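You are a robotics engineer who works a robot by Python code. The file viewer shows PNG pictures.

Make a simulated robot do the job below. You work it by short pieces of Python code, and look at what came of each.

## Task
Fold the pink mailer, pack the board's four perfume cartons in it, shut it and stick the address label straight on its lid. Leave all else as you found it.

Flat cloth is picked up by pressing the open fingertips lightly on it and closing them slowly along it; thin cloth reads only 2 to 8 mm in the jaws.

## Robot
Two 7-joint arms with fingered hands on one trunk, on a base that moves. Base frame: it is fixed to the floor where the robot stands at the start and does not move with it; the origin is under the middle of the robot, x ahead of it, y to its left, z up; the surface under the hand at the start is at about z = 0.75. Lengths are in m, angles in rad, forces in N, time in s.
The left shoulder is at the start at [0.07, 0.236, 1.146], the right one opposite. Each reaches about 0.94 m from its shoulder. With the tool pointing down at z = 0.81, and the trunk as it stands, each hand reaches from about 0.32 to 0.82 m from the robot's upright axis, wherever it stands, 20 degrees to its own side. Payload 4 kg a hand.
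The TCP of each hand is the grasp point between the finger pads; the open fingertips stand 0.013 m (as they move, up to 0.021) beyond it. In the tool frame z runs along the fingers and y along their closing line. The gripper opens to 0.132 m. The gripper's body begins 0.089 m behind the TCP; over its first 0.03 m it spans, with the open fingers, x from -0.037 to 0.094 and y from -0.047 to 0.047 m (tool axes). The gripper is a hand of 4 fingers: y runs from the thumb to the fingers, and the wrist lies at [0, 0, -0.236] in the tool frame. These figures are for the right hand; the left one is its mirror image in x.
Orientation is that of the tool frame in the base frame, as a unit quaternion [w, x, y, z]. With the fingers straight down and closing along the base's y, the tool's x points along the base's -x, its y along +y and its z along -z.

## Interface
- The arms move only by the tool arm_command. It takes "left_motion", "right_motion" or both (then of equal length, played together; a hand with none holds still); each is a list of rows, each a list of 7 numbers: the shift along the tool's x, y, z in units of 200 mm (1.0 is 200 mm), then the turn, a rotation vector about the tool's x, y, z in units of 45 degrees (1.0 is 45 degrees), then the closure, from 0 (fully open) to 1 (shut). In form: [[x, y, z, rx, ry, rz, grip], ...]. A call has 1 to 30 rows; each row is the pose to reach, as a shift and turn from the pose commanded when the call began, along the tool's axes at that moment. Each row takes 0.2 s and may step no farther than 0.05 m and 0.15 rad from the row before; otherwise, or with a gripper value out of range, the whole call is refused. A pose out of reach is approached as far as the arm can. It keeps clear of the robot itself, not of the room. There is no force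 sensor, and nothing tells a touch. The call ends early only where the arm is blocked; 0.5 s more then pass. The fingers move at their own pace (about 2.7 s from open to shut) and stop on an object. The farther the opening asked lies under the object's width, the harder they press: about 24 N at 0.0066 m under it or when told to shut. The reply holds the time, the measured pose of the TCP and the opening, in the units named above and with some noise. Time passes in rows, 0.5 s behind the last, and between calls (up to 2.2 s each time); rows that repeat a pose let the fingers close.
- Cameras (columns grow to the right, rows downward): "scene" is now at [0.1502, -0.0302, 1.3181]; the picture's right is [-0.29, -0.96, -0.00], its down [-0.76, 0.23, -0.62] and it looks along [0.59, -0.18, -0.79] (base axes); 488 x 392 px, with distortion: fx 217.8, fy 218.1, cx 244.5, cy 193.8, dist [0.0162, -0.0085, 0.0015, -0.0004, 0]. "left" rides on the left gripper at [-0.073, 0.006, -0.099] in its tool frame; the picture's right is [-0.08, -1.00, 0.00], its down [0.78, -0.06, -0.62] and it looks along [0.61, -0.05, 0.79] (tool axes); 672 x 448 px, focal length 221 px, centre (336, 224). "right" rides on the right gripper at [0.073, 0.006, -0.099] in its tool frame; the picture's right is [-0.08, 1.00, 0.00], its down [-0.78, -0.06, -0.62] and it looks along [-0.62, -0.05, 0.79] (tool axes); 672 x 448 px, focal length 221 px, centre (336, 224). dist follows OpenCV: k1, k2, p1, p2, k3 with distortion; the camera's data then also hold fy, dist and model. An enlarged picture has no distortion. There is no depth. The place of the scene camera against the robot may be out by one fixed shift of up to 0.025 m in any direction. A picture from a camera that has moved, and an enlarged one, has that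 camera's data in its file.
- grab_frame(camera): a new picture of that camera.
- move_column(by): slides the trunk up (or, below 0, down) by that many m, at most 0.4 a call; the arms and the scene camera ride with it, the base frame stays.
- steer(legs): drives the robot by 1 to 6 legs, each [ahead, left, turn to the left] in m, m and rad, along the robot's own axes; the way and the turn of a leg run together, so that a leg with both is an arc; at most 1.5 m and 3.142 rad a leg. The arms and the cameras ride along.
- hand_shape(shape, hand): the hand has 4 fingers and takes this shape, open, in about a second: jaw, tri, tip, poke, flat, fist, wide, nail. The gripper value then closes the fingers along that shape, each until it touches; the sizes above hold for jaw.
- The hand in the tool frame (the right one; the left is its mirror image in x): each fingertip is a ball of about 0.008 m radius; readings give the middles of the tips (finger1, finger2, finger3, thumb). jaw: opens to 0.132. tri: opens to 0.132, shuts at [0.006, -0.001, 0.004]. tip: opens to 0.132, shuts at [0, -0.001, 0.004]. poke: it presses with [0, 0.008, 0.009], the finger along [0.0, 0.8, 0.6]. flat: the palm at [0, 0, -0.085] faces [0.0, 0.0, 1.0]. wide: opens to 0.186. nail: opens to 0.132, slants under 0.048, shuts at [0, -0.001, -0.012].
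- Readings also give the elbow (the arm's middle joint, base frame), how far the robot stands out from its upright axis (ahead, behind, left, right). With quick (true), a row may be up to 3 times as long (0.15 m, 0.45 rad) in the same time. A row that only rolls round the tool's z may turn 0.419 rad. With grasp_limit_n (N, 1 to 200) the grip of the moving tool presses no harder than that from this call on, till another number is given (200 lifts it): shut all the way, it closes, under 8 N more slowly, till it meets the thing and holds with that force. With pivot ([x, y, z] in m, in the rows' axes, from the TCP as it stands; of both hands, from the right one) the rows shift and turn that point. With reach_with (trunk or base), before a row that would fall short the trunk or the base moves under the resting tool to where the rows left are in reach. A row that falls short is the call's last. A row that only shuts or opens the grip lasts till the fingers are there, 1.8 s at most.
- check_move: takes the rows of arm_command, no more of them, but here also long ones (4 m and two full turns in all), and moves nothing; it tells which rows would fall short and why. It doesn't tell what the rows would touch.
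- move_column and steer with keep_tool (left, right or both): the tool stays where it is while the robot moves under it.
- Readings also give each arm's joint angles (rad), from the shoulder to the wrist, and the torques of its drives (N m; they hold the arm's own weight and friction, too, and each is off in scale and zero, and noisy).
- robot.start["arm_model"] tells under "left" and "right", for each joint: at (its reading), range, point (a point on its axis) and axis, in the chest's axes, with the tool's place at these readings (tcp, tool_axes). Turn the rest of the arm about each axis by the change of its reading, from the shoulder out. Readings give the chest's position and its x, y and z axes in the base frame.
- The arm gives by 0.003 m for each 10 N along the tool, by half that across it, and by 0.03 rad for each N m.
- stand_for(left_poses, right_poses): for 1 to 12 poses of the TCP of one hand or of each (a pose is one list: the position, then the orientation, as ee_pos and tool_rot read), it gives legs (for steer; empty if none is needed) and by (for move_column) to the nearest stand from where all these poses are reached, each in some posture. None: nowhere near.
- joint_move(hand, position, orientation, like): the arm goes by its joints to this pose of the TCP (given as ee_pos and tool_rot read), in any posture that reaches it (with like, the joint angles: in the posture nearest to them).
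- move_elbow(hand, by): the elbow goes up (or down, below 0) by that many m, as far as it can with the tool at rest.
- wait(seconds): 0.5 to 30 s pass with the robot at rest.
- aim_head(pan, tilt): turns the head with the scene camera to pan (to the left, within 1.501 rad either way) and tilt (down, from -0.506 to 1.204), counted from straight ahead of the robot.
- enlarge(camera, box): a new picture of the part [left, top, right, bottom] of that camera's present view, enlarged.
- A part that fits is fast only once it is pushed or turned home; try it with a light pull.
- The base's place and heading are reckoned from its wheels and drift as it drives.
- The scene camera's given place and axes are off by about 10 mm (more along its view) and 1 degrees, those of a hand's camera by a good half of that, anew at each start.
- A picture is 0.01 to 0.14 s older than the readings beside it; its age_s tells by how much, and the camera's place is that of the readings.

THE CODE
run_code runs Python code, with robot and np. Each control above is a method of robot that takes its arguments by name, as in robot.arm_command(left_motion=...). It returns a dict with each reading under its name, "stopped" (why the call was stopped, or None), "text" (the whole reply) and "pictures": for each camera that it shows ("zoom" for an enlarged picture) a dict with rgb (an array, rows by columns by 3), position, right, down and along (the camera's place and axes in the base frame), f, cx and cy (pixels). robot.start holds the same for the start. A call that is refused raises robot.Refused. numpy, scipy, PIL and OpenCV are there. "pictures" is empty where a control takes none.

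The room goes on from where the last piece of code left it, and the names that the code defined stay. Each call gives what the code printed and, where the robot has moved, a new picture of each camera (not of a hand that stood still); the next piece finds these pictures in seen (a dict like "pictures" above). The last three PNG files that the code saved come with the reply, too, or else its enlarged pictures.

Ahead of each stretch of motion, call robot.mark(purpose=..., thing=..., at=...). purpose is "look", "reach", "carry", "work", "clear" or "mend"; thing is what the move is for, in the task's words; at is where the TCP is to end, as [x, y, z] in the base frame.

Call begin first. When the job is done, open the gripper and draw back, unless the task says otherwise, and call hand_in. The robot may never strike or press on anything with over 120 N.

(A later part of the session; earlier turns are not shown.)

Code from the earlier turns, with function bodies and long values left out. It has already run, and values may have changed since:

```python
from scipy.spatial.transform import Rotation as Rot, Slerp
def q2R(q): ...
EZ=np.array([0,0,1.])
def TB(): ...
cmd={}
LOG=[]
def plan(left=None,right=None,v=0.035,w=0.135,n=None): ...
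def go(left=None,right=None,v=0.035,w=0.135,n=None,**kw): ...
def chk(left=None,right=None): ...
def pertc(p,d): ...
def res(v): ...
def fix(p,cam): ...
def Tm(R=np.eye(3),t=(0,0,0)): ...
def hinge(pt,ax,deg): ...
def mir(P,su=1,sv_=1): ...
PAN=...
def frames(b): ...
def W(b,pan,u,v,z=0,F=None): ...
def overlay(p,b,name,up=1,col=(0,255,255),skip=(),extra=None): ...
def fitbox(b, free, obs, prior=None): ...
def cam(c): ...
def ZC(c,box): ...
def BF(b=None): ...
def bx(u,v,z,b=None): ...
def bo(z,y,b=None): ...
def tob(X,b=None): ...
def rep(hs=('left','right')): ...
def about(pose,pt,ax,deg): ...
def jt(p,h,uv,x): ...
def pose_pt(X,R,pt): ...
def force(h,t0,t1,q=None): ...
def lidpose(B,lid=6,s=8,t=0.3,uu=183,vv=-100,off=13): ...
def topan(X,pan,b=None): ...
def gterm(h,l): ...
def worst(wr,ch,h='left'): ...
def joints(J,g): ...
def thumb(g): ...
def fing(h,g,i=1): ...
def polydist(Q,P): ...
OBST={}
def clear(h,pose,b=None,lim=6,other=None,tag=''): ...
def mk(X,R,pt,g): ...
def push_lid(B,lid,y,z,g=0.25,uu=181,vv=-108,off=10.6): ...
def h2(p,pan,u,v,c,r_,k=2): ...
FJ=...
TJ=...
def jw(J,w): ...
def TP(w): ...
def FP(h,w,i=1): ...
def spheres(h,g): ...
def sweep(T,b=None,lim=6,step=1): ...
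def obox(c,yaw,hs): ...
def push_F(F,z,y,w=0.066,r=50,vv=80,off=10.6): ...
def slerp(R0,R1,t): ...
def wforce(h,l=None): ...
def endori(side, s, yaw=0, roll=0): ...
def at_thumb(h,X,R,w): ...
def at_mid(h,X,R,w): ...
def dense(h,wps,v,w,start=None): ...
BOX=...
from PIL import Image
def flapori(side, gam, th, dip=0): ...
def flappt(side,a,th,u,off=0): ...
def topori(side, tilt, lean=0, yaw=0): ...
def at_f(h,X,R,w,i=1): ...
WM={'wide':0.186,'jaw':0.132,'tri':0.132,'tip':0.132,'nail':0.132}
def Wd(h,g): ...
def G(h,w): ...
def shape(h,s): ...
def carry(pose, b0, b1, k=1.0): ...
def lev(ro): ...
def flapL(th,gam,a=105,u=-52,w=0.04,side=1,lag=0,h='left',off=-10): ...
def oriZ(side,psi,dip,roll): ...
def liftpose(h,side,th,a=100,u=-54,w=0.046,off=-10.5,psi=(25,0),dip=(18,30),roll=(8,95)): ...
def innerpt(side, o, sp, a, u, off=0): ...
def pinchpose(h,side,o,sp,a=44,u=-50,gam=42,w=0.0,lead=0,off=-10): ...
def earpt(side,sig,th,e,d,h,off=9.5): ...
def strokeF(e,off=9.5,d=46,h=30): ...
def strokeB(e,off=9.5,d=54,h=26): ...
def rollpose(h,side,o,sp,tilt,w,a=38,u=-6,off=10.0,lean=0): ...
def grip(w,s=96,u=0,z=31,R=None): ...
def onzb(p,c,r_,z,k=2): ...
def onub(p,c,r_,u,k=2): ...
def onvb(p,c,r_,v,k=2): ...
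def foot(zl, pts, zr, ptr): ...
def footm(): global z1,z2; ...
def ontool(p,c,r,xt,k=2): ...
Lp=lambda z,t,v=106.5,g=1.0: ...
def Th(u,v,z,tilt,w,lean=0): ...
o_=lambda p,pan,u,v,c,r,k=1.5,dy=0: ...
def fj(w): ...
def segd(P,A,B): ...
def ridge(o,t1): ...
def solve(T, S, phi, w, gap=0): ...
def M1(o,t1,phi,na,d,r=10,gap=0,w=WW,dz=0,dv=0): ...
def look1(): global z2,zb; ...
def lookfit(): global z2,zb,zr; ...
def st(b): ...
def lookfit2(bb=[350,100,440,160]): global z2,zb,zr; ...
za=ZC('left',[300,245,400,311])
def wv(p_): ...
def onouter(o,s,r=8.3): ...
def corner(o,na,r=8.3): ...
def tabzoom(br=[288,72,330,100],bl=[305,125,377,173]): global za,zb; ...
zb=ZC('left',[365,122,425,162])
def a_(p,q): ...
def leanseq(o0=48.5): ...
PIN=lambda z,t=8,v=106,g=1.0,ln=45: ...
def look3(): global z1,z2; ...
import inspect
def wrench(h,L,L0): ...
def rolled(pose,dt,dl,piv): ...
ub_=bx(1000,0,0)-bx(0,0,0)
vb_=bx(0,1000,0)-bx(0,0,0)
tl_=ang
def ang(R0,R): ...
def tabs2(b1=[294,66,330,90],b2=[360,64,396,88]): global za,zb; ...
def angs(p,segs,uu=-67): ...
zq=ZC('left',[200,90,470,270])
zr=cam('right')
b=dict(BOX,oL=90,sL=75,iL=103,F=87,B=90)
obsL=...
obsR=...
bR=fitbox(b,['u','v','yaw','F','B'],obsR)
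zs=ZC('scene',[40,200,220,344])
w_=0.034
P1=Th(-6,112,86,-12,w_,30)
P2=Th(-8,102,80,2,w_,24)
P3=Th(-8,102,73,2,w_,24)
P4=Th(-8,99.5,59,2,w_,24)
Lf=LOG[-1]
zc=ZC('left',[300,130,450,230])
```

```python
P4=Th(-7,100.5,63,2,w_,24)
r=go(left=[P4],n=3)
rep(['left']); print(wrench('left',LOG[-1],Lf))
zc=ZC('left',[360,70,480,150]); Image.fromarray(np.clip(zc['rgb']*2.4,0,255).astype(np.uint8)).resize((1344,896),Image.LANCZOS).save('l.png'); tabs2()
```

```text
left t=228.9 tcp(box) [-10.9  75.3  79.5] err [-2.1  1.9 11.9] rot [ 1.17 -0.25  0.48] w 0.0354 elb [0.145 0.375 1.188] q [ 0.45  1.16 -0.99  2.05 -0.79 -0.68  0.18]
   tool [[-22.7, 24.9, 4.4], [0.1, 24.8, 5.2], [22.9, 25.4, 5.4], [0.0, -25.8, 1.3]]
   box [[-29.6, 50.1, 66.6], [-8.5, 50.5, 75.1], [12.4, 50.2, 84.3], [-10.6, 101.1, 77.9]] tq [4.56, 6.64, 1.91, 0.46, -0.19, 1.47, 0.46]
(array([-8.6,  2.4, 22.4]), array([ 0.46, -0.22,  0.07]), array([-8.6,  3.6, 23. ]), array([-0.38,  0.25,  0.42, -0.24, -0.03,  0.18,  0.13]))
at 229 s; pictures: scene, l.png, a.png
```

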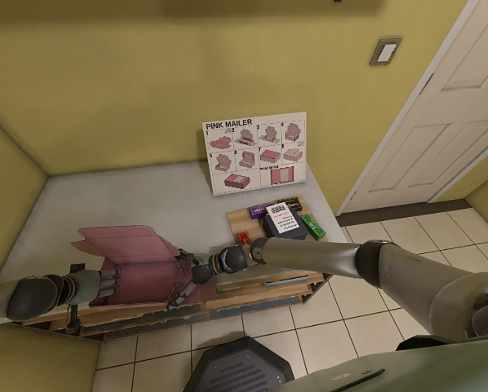

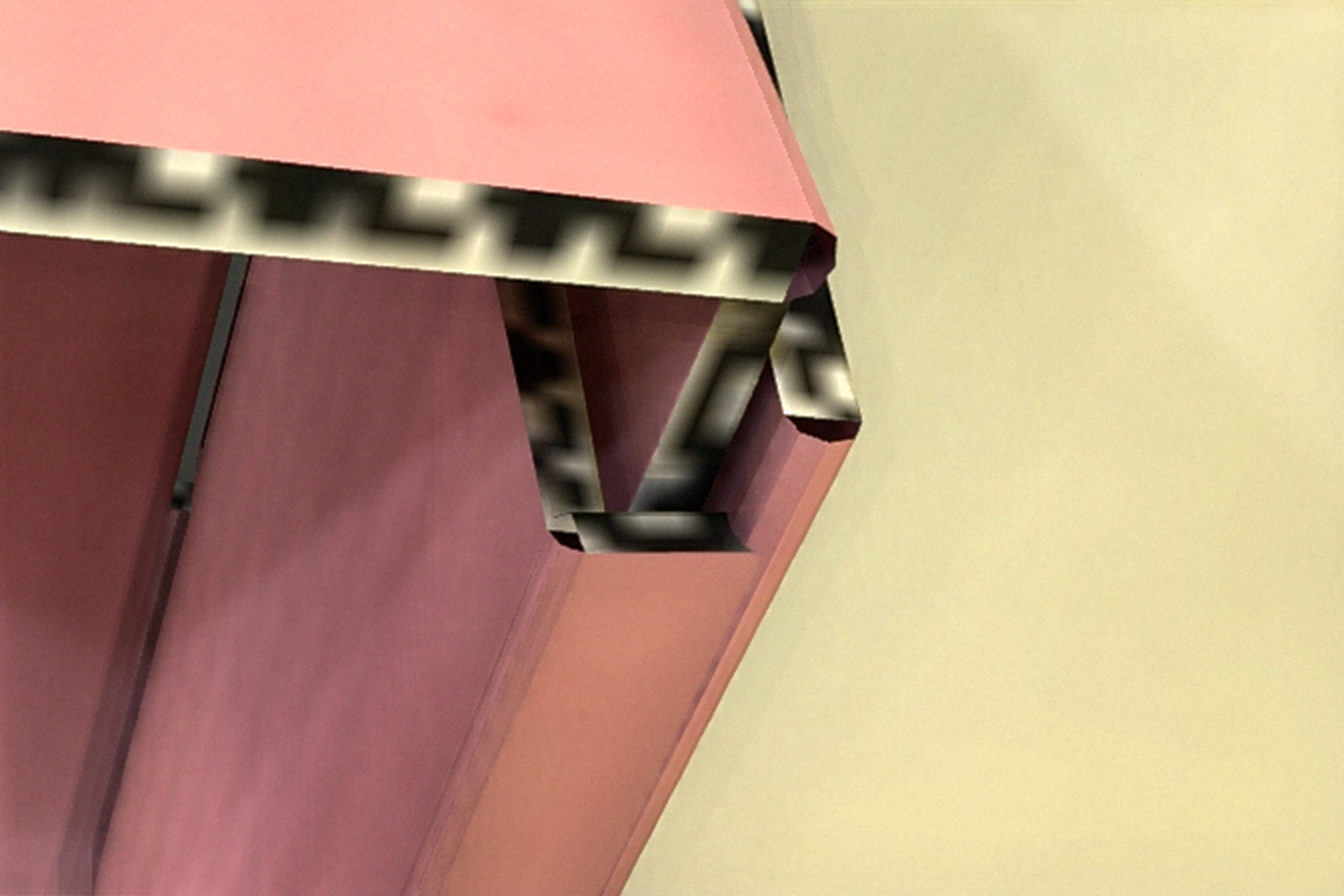

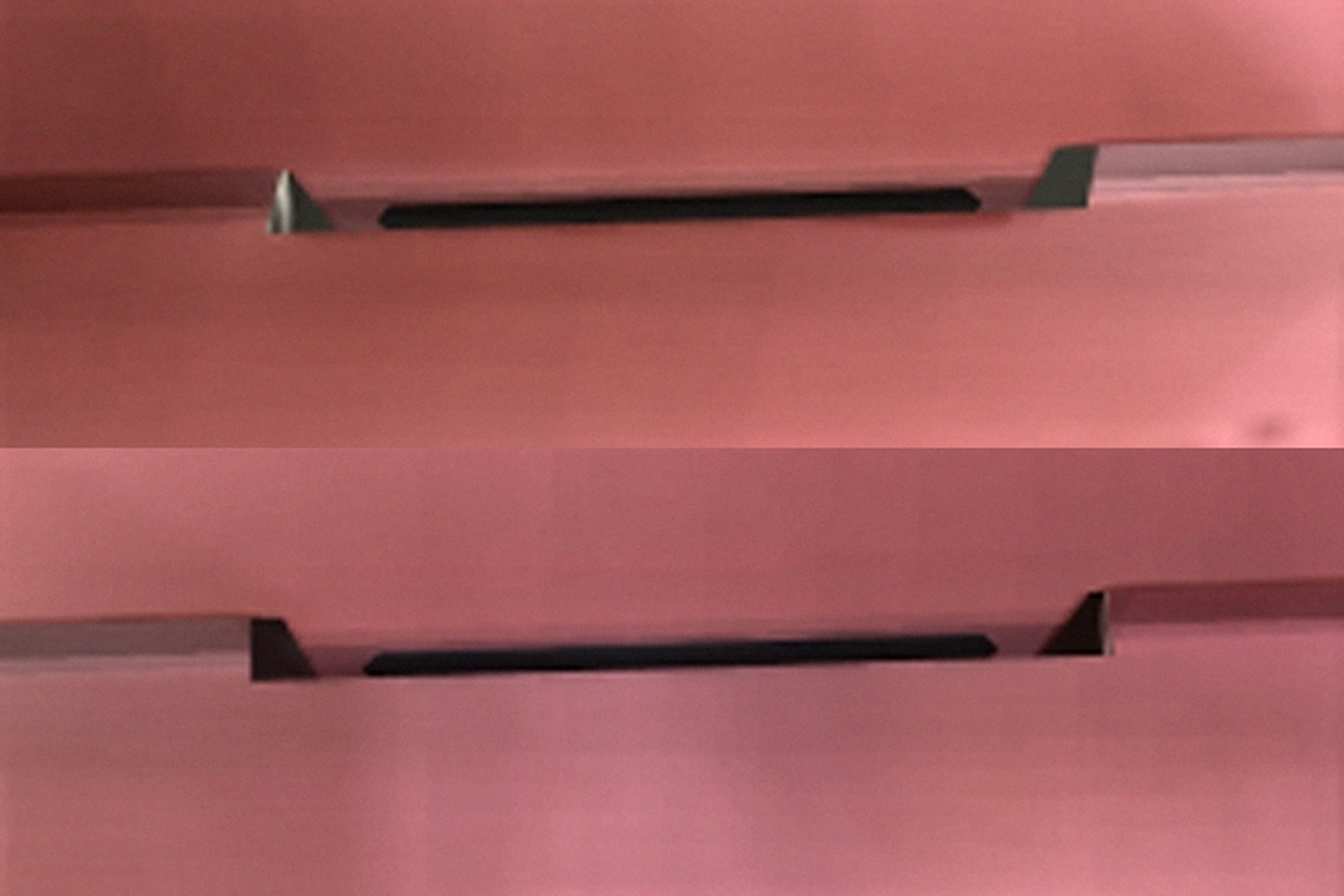

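```python
print(TJ); print(FJ); print(WM)
for L in LOG[20:-14]:
    p=np.array(L['left_ee_pos']);R=q2R(L['left_tool_rot'])
    print('%.1f'%L['time'],np.round(tob(p),0),tl_(R),'w',L['left_grip_width'],'th',np.round(tob(p+R@np.array(L['left_fingertips'][3])),0),'f2',np.round(tob(p+R@np.array(L['left_fingertips'][1])),0))
```

```text
[[[ -30.   -88. ]
  [ -44.   -40. ]
  [ -21.   -12. ]
  [ -10.     4. ]]

 [[ -30.   -88. ]
  [ -48.   -42. ]
  [ -27.6  -13. ]
  [ -18.     4. ]]

 [[ -30.   -88. ]
  [ -62.   -46.5]
  [ -52.   -14. ]
  [ -43.     4. ]]

 [[ -30.   -88. ]
  [ -63.   -49. ]
  [ -62.8  -14. ]
  [ -59.5    4. ]]

 [[ -30.   -88. ]
  [ -56.7  -47. ]
  [ -72.8  -14. ]
  [ -76.     4.3]]

 [[ -30.   -88. ]
  [ -68.   -56. ]
  [ -90.   -31. ]
  [-102.   -13. ]]]
[[[ 30.  -88. ]
  [ 41.  -40. ]
  [ 26.   -7. ]
  [  8.    5. ]]

 [[ 30.  -88. ]
  [ 44.  -41.4]
  [ 32.   -8.5]
  [ 16.    5. ]]

 [[ 30.  -88. ]
  [ 56.  -46.5]
  [ 53.  -12. ]
  [ 41.    5. ]]

 [[ 30.  -88. ]
  [ 60.  -49. ]
  [ 64.  -14.5]
  [ 57.5   5. ]]

 [[ 30.  -88. ]
  [ 57.5 -49. ]
  [ 69.7 -16.6]
  [ 74.    5. ]]

 [[ 30.  -88. ]
  [ 68.  -56. ]
  [ 92.  -29. ]
  [101.  -12. ]]]
{'wide': 0.186, 'jaw': 0.132, 'tri': 0.132, 'tip': 0.132, 'nail': 0.132}
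63.4 [-37.  86.  82.] [102.7  40.9] w 0.0636 th [-62.  78.  52.] f2 [ -5.  89. 108.]
64.7 [-23.  87.  76.] [101.9  38.4] w 0.066 th [-51.  79.  44.] f2 [ 10.  89. 100.]
67.8 [ 12. 146.  42.] [167.6   9.8] w 0.1271 th [-63. 131.  38.] f2 [ 84. 154.  43.]
70.3 [ 30. 137.  29.] [-92.7  -0.5] w 0.1848 th [-73. 153.  38.] f2 [132. 149.  31.]
73.2 [  0. 139.  45.] [14.8 -0.7] w 0.1533 th [-79. 141.  45.] f2 [ 84. 140.  47.]
77.6 [  6. 104.  38.] [110.3   1.9] w 0.1297 th [-70. 101.  33.] f2 [ 84. 101.  40.]
80.3 [ 0. 89. 45.] [164.7   2.4] w 0.1216 th [-55.  83.  42.] f2 [79. 91. 45.]
84.0 [ 18. 132.  57.] [-75.3  -1.5] w 0.0843 th [-35. 129.  57.] f2 [ 68. 127.  52.]
87.3 [ 32. 163.  22.] [105.1  12.5] w 0.0483 th [  3. 159.  13.] f2 [ 65. 161.  27.]
89.3 [ -8. 168.  23.] [139.   21.6] w 0.0591 th [-43. 155.  11.] f2 [ 28. 175.  29.]
94.5 [-103.  178.   15.] [75.9 62.7] w 0.0455 th [-108.  185.  -17.] f2 [-92. 169.  42.]
98.0 [-68.  31.  98.] [-4.2 59.6] w 0.0474 th [-66.  64.  99.] f2 [-63.   0.  93.]
100.4 [-60.  78. 119.] [-8.9 44.2] w 0.0118 th [-61.  84. 121.] f2 [-57.  68. 115.]
103.0 [-61.  94.  96.] [-51.2  41.6] w 0.0095 th [-61.  99. 101.] f2 [-59.  92.  89.]
105.8 [-56. 101. 150.] [-5.5 31.2] w 0.0344 th [-56. 127. 150.] f2 [-51.  77. 144.]
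110.1 [-11.  -1.  13.] [ 0.4 -0.1] w 0.1149 th [-16.  66.   9.] f2 [ -6. -67.   8.]
112.6 [-10.  -1.  13.] [ 0.1 -0.1] w 0.115 th [-15.  66.   9.] f2 [ -6. -66.   8.]
115.1 [-10.  -1.  13.] [0.1 0.2] w 0.1141 th [-15.  66.   9.] f2 [ -6. -66.   8.]
117.6 [-9. -2. 14.] [ 0.2 -0.2] w 0.115 th [-14.  65.  10.] f2 [ -5. -67.   9.]
119.8 [-9. -2. 14.] [ 0.3 -0.3] w 0.1154 th [-14.  65.  10.] f2 [ -4. -68.  10.]
124.0 [-9. -2. 14.] [ 0.1 -0.2] w 0.1135 th [-13.  65.  10.] f2 [ -5. -67.  10.]
124.9 [-9. -2. 14.] [0.1 0. ] w 0.1154 th [-13.  65.  10.] f2 [ -4. -67.   9.]
128.7 [-28. 198.  65.] [48.   3.1] w 0.0352 th [-30. 213.  42.] f2 [-27. 178.  80.]
130.5 [-25. 132.  92.] [48.1  3.2] w 0.0432 th [-26. 149.  66.] f2 [-23. 109. 110.]
133.1 [-25. 132.  92.] [48.2  3.2] w 0.0437 th [-26. 149.  66.] f2 [-24. 108. 111.]
135.7 [-18.  89.  60.] [31.4  1.9] w 0.0503 th [-20. 116.  38.] f2 [-16.  58.  73.]
137.7 [-17.  82.  50.] [10.3  0.6] w 0.0385 th [-18. 108.  43.] f2 [-15.  53.  51.]
139.2 [-16.  84.  56.] [17.1  0.6] w 0.0441 th [-18. 113.  44.] f2 [-14.  54.  61.]
140.9 [-17.  87.  42.] [8.  0.2] w 0.0331 th [-17. 111.  36.] f2 [-16.  64.  42.]
143.7 [-18.  93.  36.] [1.2 0. ] w 0.0192 th [-19. 106.  36.] f2 [-18.  79.  33.]
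145.7 [-19.  92.  35.] [-9.9 -0.5] w 0.0187 th [-19. 106.  36.] f2 [-18.  80.  31.]
147.0 [-19.  93.  33.] [-14.   -0.8] w 0.0187 th [-19. 106.  37.] f2 [-19.  84.  28.]
148.3 [-17.  92.  30.] [-18.   -0.8] w 0.0188 th [-17. 106.  34.] f2 [-17.  85.  27.]
149.6 [-17.  93.  25.] [-21.1  -1.1] w 0.0194 th [-18. 108.  30.] f2 [-17.  86.  21.]
152.0 [-20.  95.  25.] [-12.   -0.7] w 0.0253 th [-20. 112.  28.] f2 [-19.  84.  21.]
154.3 [-20.  95.  25.] [-12.1  -0.8] w 0.0229 th [-21. 113.  26.] f2 [-19.  85.  23.]
155.3 [-18.  96.  26.] [-9.6 -0.4] w 0.0222 th [-19. 117.  25.] f2 [-17.  75.  16.]
156.8 [-20.  99.  26.] [-9.9 -0.6] w 0.0141 th [-19. 111.  26.] f2 [-19.  88.  20.]
158.4 [-19.  99.  23.] [-13.7  -0.8] w 0.014 th [-20. 112.  26.] f2 [-19.  89.  19.]
160.1 [-19.  99.  23.] [-13.8  -0.9] w 0.014 th [-20. 112.  26.] f2 [-19.  89.  19.]
161.0 [-20.  99.  22.] [-13.8  -0.9] w 0.0142 th [-21. 111.  25.] f2 [-20.  88.  18.]
162.4 [-20.  99.  22.] [-14.   -0.9] w 0.0143 th [-20. 111.  23.] f2 [-20.  89.  17.]
163.3 [-18.  99.  19.] [-13.9  -0.6] w 0.0126 th [-18. 114.  19.] f2 [-18.  89.  13.]
164.6 [-18.  94.  20.] [-12.2  -0.8] w 0.0177 th [-19. 113.  20.] f2 [-17.  83.  13.]
167.0 [-30. 103.  60.] [ 0.1 -0.2] w 0.0757 th [-32. 150.  56.] f2 [-27.  57.  55.]
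169.8 [-22. 122.  63.] [-10.9   5.6] w 0.0475 th [-23. 156.  67.] f2 [-22.  92.  53.]
171.9 [-23.  73.  63.] [-29.1   5.7] w 0.0472 th [-23. 103.  76.] f2 [-23.  48.  43.]
174.6 [-19.  80.  59.] [-34.8   6.1] w 0.0484 th [-20. 111.  76.] f2 [-20.  58.  37.]
176.1 [-20.  63.  57.] [-29.    5.9] w 0.0506 th [-19. 100.  73.] f2 [-19.  40.  38.]
177.4 [-21.  64.  61.] [-27.4   5.9] w 0.0485 th [-21.  98.  75.] f2 [-20.  40.  42.]
178.9 [-21.  62.  58.] [-29.1   5.9] w 0.0436 th [-21.  95.  73.] f2 [-21.  46.  44.]
181.2 [-21.  61.  56.] [-30.3   5.8] w 0.0419 th [-20.  93.  73.] f2 [-21.  48.  46.]
182.3 [-21.  58.  55.] [-30.5   6.2] w 0.0437 th [-21.  93.  73.] f2 [-21.  45.  45.]
184.5 [-21.  54.  79.] [-1.1  6. ] w 0.0646 th [-21.  97.  75.] f2 [-20.  15.  74.]
185.4 [-21.  56.  79.] [-0.3  6.1] w 0.0635 th [-21.  98.  76.] f2 [-19.  17.  74.]
186.7 [-21.  58.  80.] [0. 6.] w 0.0609 th [-21.  98.  77.] f2 [-20.  19.  76.]
189.4 [-21.  56.  80.] [0.3 6. ] w 0.0624 th [-20.  97.  76.] f2 [-20.  17.  76.]
190.8 [-21.  55.  80.] [0.3 6. ] w 0.0633 th [-21.  98.  77.] f2 [-20.  16.  76.]
192.1 [-21.  56.  77.] [-1.4  6.4] w 0.0636 th [-22.  99.  76.] f2 [-19.  17.  72.]
193.6 [-21.  62.  81.] [1.2 6.1] w 0.0596 th [-21.  99.  78.] f2 [-19.  22.  77.]
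195.6 [-20.  63.  76.] [-0.3  6.4] w 0.0681 th [-22. 111.  74.] f2 [-18.  24.  72.]
196.5 [-20.  63.  79.] [-0.2  6.2] w 0.0634 th [-20. 104.  77.] f2 [-18.  24.  75.]
198.1 [-20.  53.  76.] [-0.3  6.3] w 0.0627 th [-20.  95.  74.] f2 [-18.  14.  72.]
200.0 [-16. 134.  76.] [28.4  0.3] w 0.0487 th [-17. 162.  56.] f2 [-16. 102.  87.]
203.2 [-13.  93.  26.] [-7.7 -0.1] w 0.0189 th [-13. 115.  25.] f2 [-13.  76.  18.]
204.4 [-15.  99.  21.] [-10.4   0.1] w 0.0129 th [-15. 112.  21.] f2 [-15.  90.  16.]
at 229 s; pictures: none, as the robot has not moved
```

```python
Rb=(TB()@BF(BOX)).T
print(np.round(Rb@cmd['right'][1],2), np.round(tob(cmd['right'][0]),1))
b=dict(BOX,B=84,lid=0,F=83.5)
cR=tuple(cmd['right'])
gw=G('right',0.168)
R1_=(cR[0]-0.004*vb_+0.002*ub_,cR[1],G('right',0.16))
R2_=(cR[0]-0.045*vb_+0.008*EZ+0.003*ub_,cR[1],gw)
R3_=(cR[0]-0.075*vb_+0.03*EZ-0.005*ub_,cR[1],G('right',0.15))
for t,P in (('now',cR),('1',R1_),('2',R2_),('3',R3_)): clear('right',P,b,lim=8,tag=t)
print(OBST.keys())
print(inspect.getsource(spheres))
```

```text
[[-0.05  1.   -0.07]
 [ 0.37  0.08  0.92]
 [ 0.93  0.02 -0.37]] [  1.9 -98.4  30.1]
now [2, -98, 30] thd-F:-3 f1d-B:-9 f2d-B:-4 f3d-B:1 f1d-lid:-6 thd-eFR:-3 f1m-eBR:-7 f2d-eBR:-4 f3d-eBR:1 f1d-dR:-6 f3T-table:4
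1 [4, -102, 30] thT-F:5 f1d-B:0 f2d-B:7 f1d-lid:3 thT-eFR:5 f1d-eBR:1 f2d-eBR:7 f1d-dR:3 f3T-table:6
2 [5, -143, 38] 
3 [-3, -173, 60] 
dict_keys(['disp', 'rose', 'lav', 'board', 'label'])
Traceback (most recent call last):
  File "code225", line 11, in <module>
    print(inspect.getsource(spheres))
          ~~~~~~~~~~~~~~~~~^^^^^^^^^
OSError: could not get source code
at 229 s; pictures: none, as the robot has not moved
```

```python
P5=Th(-7,100.5,60,2,w_,24)
robot.mark(purpose='clear',thing='pink mailer: long walls',at=[float(x) for x in R2_[0]])
r=go(left=[P5],right=[R1_,R2_],v=0.02)
rep(); print(wrench('left',LOG[-1],Lf))
zs=ZC('scene',[40,200,220,344]); Image.fromarray(np.clip(zs['rgb']*1.4,0,255).astype(np.uint8)).resize((976,784),Image.LANCZOS).save('s.png')
zr=cam('right'); Image.fromarray(np.clip(zr['rgb']*1.6,0,255).astype(np.uint8)).resize((1344,896),Image.LANCZOS).save('r.png')
zl=cam('left'); Image.fromarray(np.clip(zl['rgb']*1.6,0,255).astype(np.uint8)).resize((1344,896),Image.LANCZOS).save('l.png')
```

```text
left t=231.1 tcp(box) [-10.2  73.2  80. ] err [-1.6 -0.3 15.4] rot [ 1.58 -0.59  0.23] w 0.0323 elb [0.144 0.374 1.188] q [ 0.45  1.16 -0.99  2.06 -0.8  -0.69  0.18]
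   tool [[-22.7, 24.9, 4.4], [0.1, 24.8, 5.2], [22.9, 25.4, 5.4], [0.2, -25.9, 3.5]]
   box [[-29.0, 48.1, 66.8], [-7.9, 48.4, 75.5], [12.9, 47.9, 84.7], [-8.7, 99.1, 76.7]] tq [2.35, 7.09, 0.35, -1.49, -0.45, 1.28, 0.37]
right t=231.1 tcp(box) [   5.6 -144.6   40.8] err [ 0.2 -1.3  2.7] rot [0.01 0.16 0.2 ] w 0.1672 elb [ 0.213 -0.573  1.067] q [ 0.51  0.59 -1.34  1.5  -0.31  0.25  2.04]
   tool [[23.5, 92.1, -6.7], [0.5, 91.9, -6.0], [-23.5, 91.9, -7.1], [0.3, -93.0, -8.0]]
   box [[96.6, -134.0, 66.9], [97.5, -141.9, 45.3], [98.8, -151.9, 23.5], [-86.5, -160.0, 42.2]] tq [12.74, 2.41, 5.56, 6.06, 0.86, 0.69, -0.05]
(array([-8.3,  0.1, 30.2]), array([0.71, 0.8 , 0.28]), array([-10.5,   2.3,  30.1]), array([-0.85,  0.61,  0.39, -0.13,  0.09,  0.18,  0.04]))
at 231 s; pictures: scene, right, left, s.png, r.png, l.png
```

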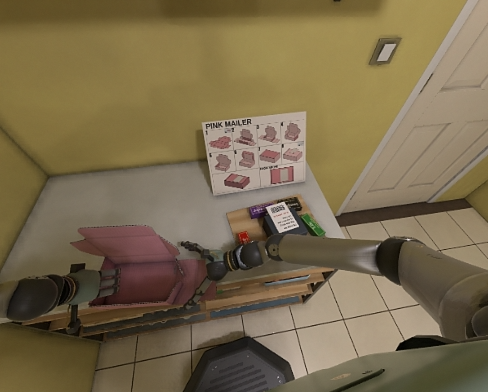

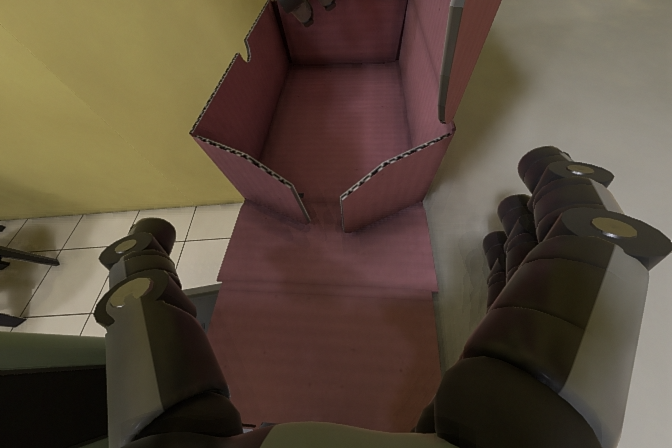

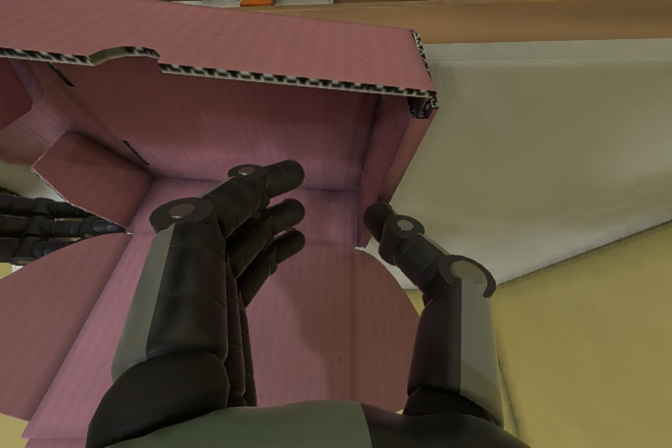

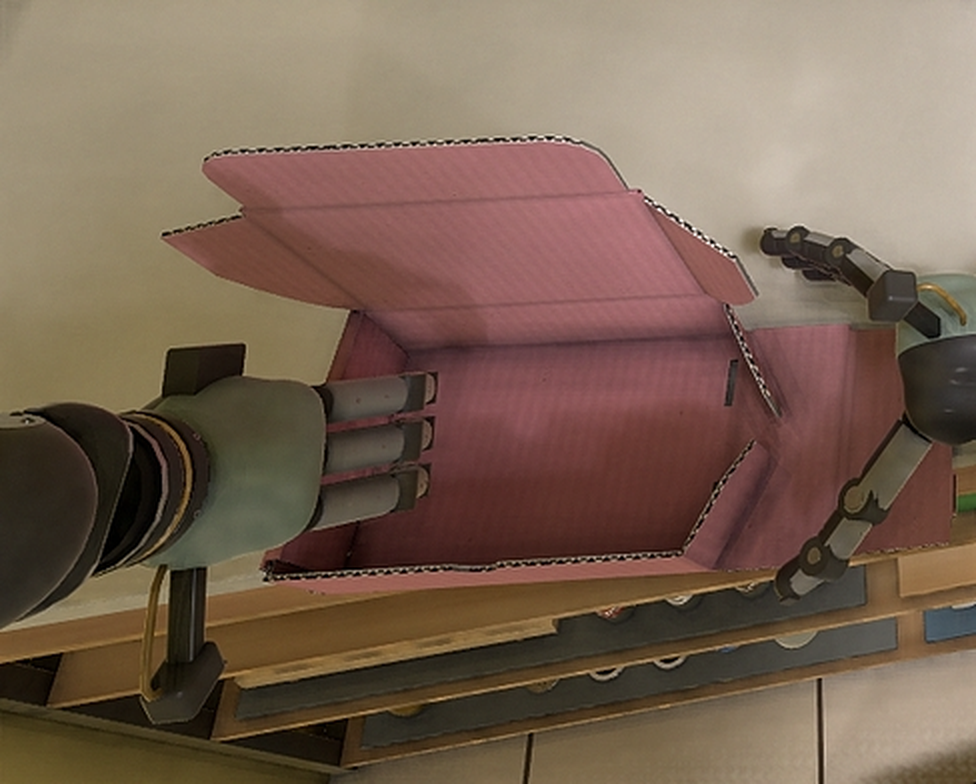

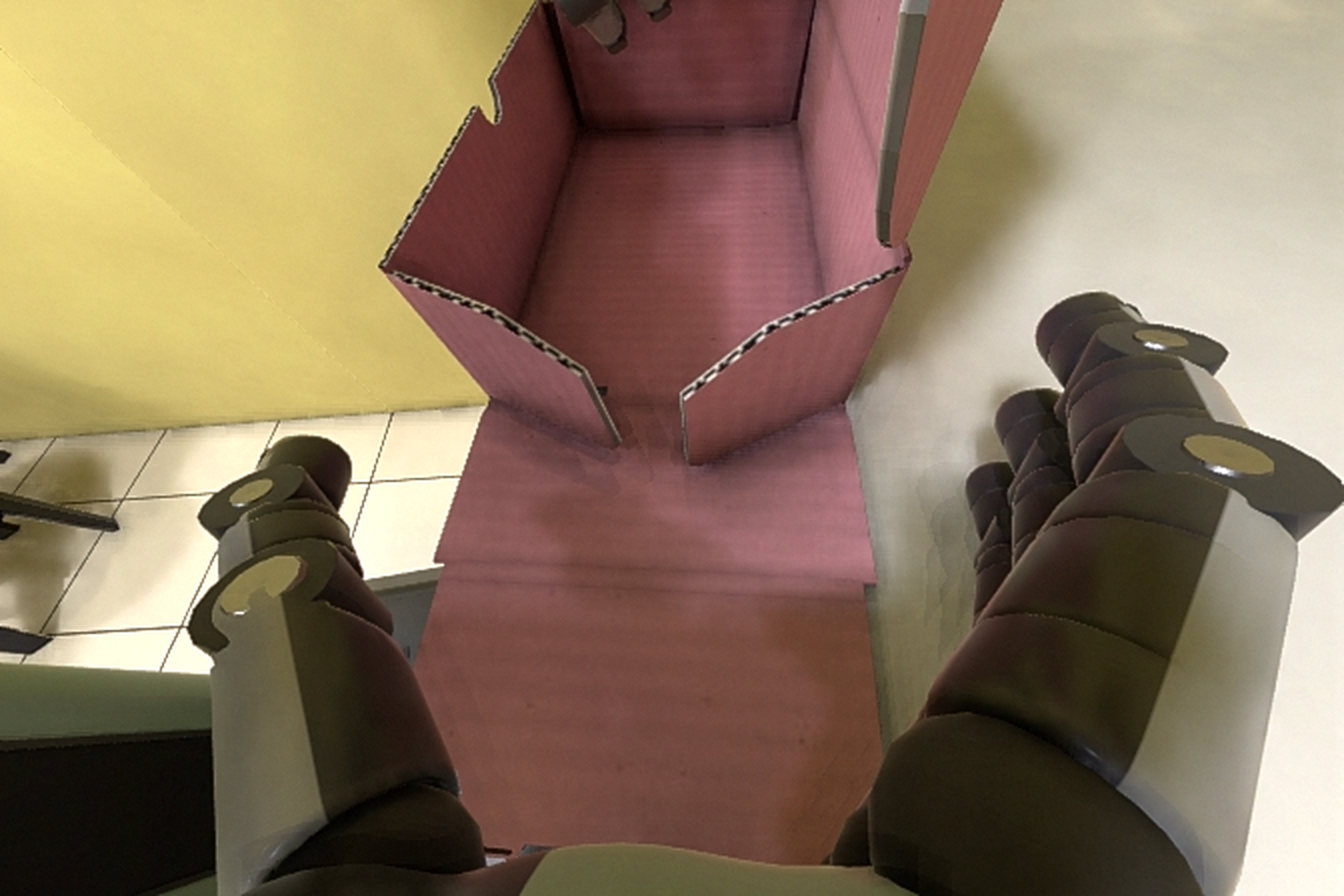

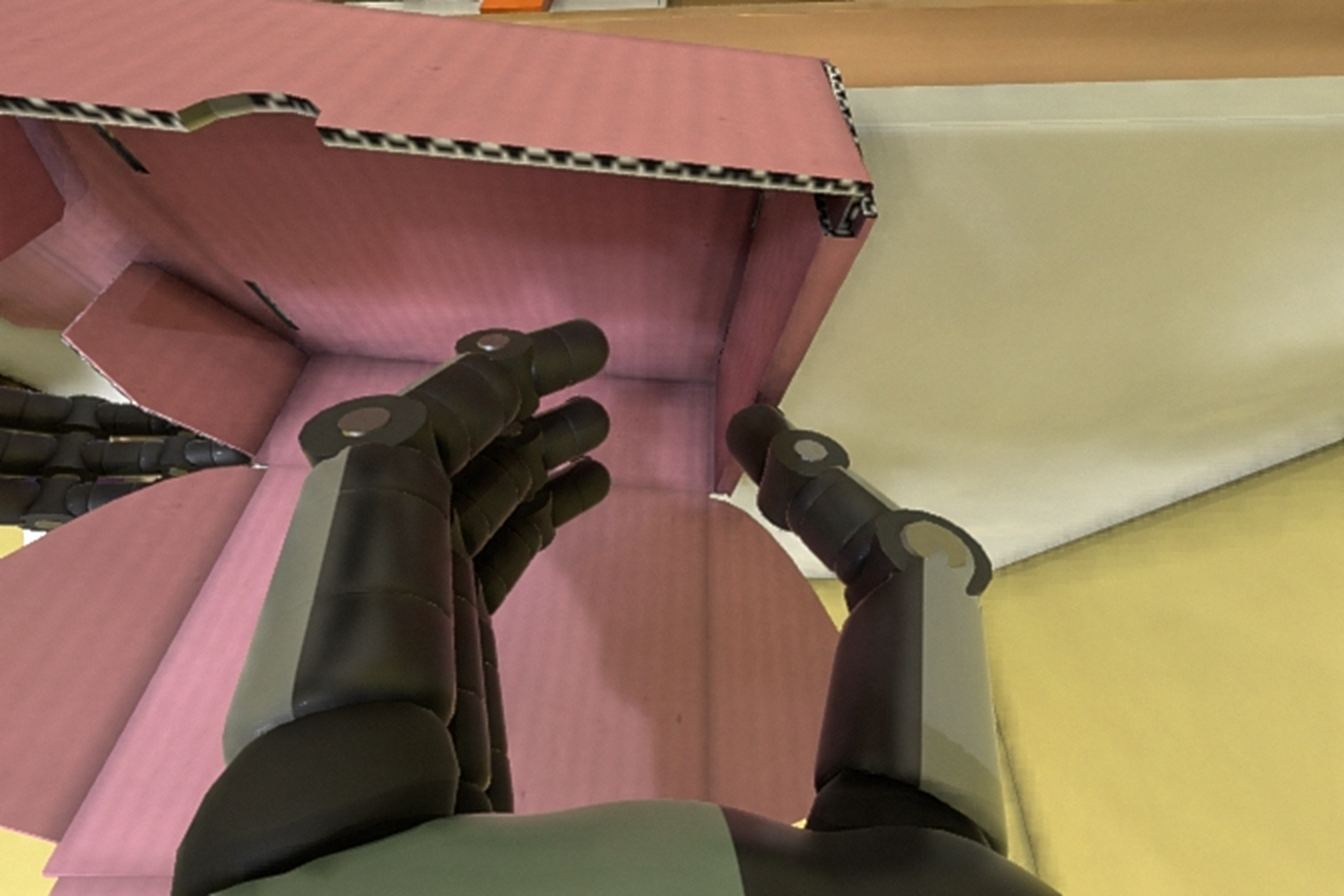

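```python
obsR=[o_(zr,'F',-132,-105.3,384,264,2),o_(zr,'B',131.5,-105.3,908,258,2),o_(zr,'F',-132,-11,475,108,2),o_(zr,'F',-132,11,490,78,2),
 o_(zr,'oR',-70.5,-172.2,435,562,2),o_(zr,'oR',70.5,-172.2,876,583,2),o_(zr,'iR',-66.3,-178,440,580,2),o_(zr,'iR',66.3,-178,864,600,2),
 o_(zr,'eFR',-114,-170,582,372,2),o_(zr,'eFR',-76,-170,619,442,2),o_(zr,'eBR',114,-170,683,395,2),o_(zr,'eBR',76,-170,686,456,2),o_(zr,'eBR',127.6,-145,762,330,2)]
obsS=[o_(zs,'lid',266,-97.5,642,192,2),o_(zs,'lid',266,97.5,243,213,2),o_(zs,'dL',240,151.5,163,237,2),o_(zs,'dR',240,-151.5,737,262,2),o_(zs,'dR',189,-151.5,755,292,2),o_(zs,'tuck',323,73,232,150,2),o_(zs,'tuck',323,-73,560,136,2),o_(zs,'F',-132,105.3,270,576,2),o_(zs,'F',-132,-105.3,683,552,2)]
b=fitbox(dict(BOX,oR=0),['u','v','yaw','z','F','B','eFR','eBR','lid','dR','dL','tuck','oR'],obsR+obsS)
overlay(zs,b,'s.png',2); overlay(zr,b,'r.png',2)
zq=ZC('right',[280,50,420,80]); Image.fromarray(np.clip(zq['rgb']*2.2,0,255).astype(np.uint8)).resize((1344,896),Image.LANCZOS).save('a.png')
```

```text
{'u': -163.2, 'v': -56.8, 'yaw': -6.1, 'z': 0.1, 'F': 84.5, 'B': 90.5, 'eFR': 64.2, 'eBR': 61.8, 'lid': 1.1, 'dR': 32.0, 'dL': -0.7, 'tuck': -2.5, 'oR': -0.4} res [1.  2.5 1.9 0.5 0.4 0.5 0.6 0.7 0.4 0.7 1.2 2.  4.4 0.3 0.9 0.8 0.7 4.8
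 0.6 3.2 1.3 0.9]
at 231 s; pictures: s.png, r.png, a.png
```

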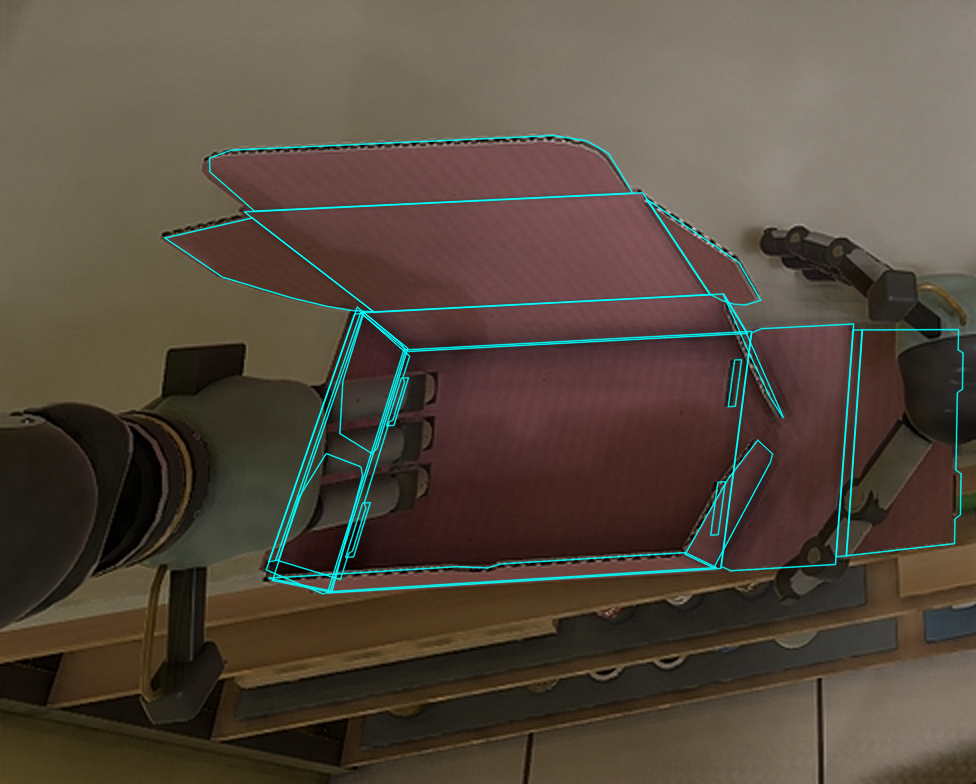

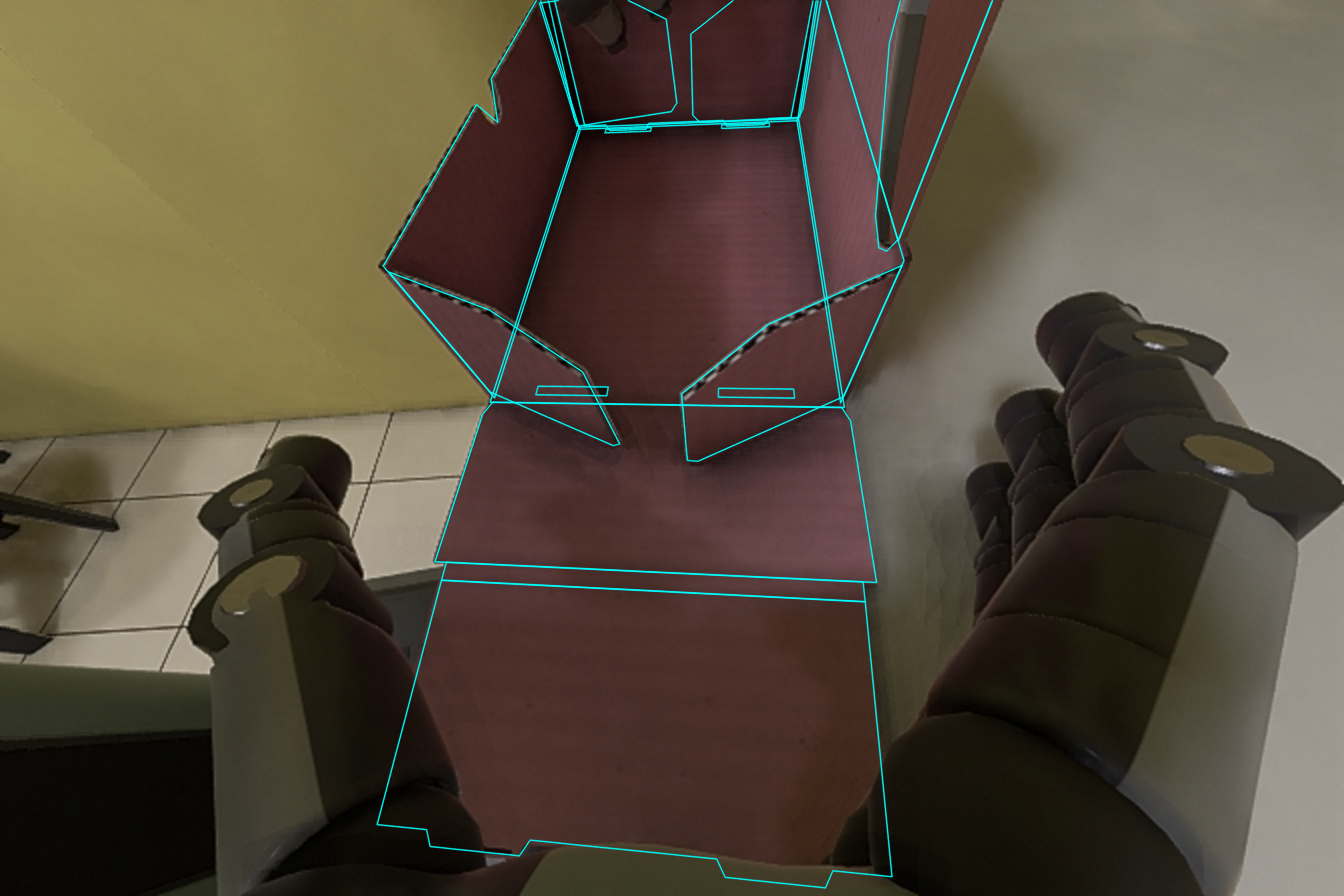

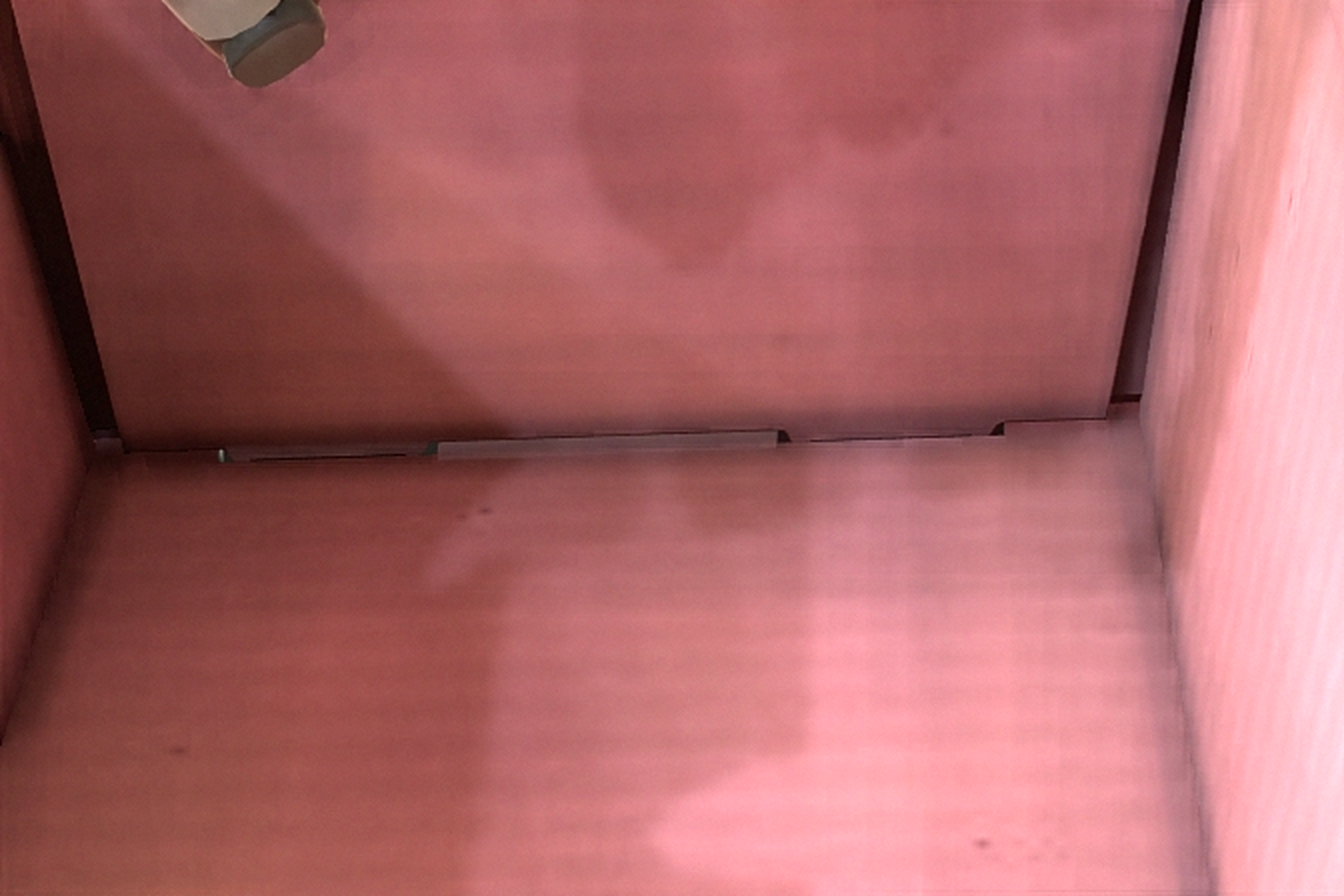

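```python
BOX.update(b); BOX['z']=0; BOX['oR']=0; BOX.update(sL=88,iL=91)
def sweep(h,wps,b=None,lim=6,other=None,step=2,v=0.035):
    T=plan(**{h:wps},v=v)[h]
    for i,P in enumerate(T):
        if i%step==0 or i==len(T)-1: clear(h,P,b,lim=lim,other=other,tag=str(i))
    return T
Rk=oriZ(-1,15,25,5)
wk=0.03
Wb=mk(bx(8,-141,130),Rk,FP('right',wk),G('right',wk))
Rm=Rot.from_rotvec(0.45*Rot.from_matrix(Rk@cmd['right'][1].T).as_rotvec()).as_matrix()@cmd['right'][1]
Wa=(bx(-20,-185,92),Rm,G('right',0.10))
Wc=mk(bx(108,-136,126),Rk,FP('right',wk),G('right',wk))
T=sweep('right',[Wa,Wb],lim=10,other=cmd['left'])
clear('right',Wc,dict(BOX,B=85,lid=-25,dR=0),lim=10)
r=chk(right=[Wa,Wb,Wc])
```

```text
0 [4, -145, 42] 
2 [-4, -157, 58] 
4 [-11, -170, 73] f1T-dR:6
6 [-19, -182, 89] 
8 [-17, -176, 96] 
10 [-13, -166, 102] 
12 [-8, -155, 107] 
14 [-5, -147, 111] 
 [95, -142, 107] f1T-lid:10 f1T-dR:-1 f2T-dR:-6 f3T-dR:-2 thT-dR:2
every row is in reach
right fingertips at the last pose, as now bent (base frame): [[0.53, -0.086, 0.945], [0.532, -0.108, 0.947], [0.534, -0.131, 0.949], [0.454, -0.128, 0.78]]
at 231 s; pictures: scene
```

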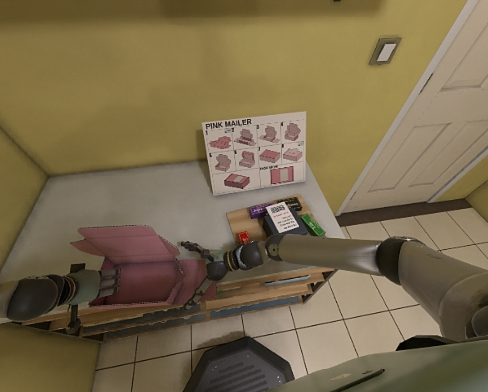

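```python
Wa=(bx(-22,-200,92),Rm,G('right',0.10))
robot.mark(purpose='work',thing='pink mailer: lid and right dust flap',at=[float(x) for x in Wc[0]])
r=go(right=[Wa,Wb,Wc+(0.018,)])
rep()
def views(box=[40,200,220,344],g=1.5):
    global zs,zr,zl
    zs=ZC('scene',box); Image.fromarray(np.clip(zs['rgb']*1.4,0,255).astype(np.uint8)).resize((976,784),Image.LANCZOS).save('s.png')
    zr=cam('right'); Image.fromarray(np.clip(zr['rgb']*g,0,255).astype(np.uint8)).resize((1344,896),Image.LANCZOS).save('r.png')
    zl=cam('left'); Image.fromarray(np.clip(zl['rgb']*g,0,255).astype(np.uint8)).resize((1344,896),Image.LANCZOS).save('l.png')
views()
```

```text
left t=235.8 tcp(box) [-8.  76.5 78.3] err [ 0.1  1.1 13.7] rot [ 1.33 -0.84  0.29] w 0.0349 elb [0.146 0.373 1.186] q [ 0.45  1.16 -0.99  2.05 -0.78 -0.68  0.17]
   tool [[-22.7, 24.9, 4.4], [0.1, 24.8, 5.2], [22.9, 25.4, 5.4], [-0.7, -26.3, 2.9]]
   box [[-26.7, 51.3, 65.1], [-5.6, 51.6, 73.9], [15.2, 51.2, 83.2], [-7.6, 102.7, 75.1]] tq [0.06, 9.32, -0.41, -1.03, -1.38, 1.29, 0.44]
right t=235.8 tcp(box) [  94.7 -141.3  108.7] err [-0.1  0.3  1.4] rot [-0.26  0.    0.16] w 0.0307 elb [ 0.093 -0.386  0.98 ] q [ 0.07  0.03 -1.16  1.6   1.12 -0.52 -0.08]
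   tool [[22.9, 20.4, 4.1], [-0.6, 23.4, 5.6], [-23.1, 22.6, 5.0], [-0.4, -23.7, 2.7]]
   box [[99.3, -114.5, 123.5], [108.7, -136.0, 127.5], [114.6, -157.7, 128.9], [88.1, -145.8, 86.2]] tq [8.05, -6.34, 1.5, 8.03, 0.12, 1.02, 0.07]
at 236 s; pictures: scene, right, s.png, r.png, l.png
```

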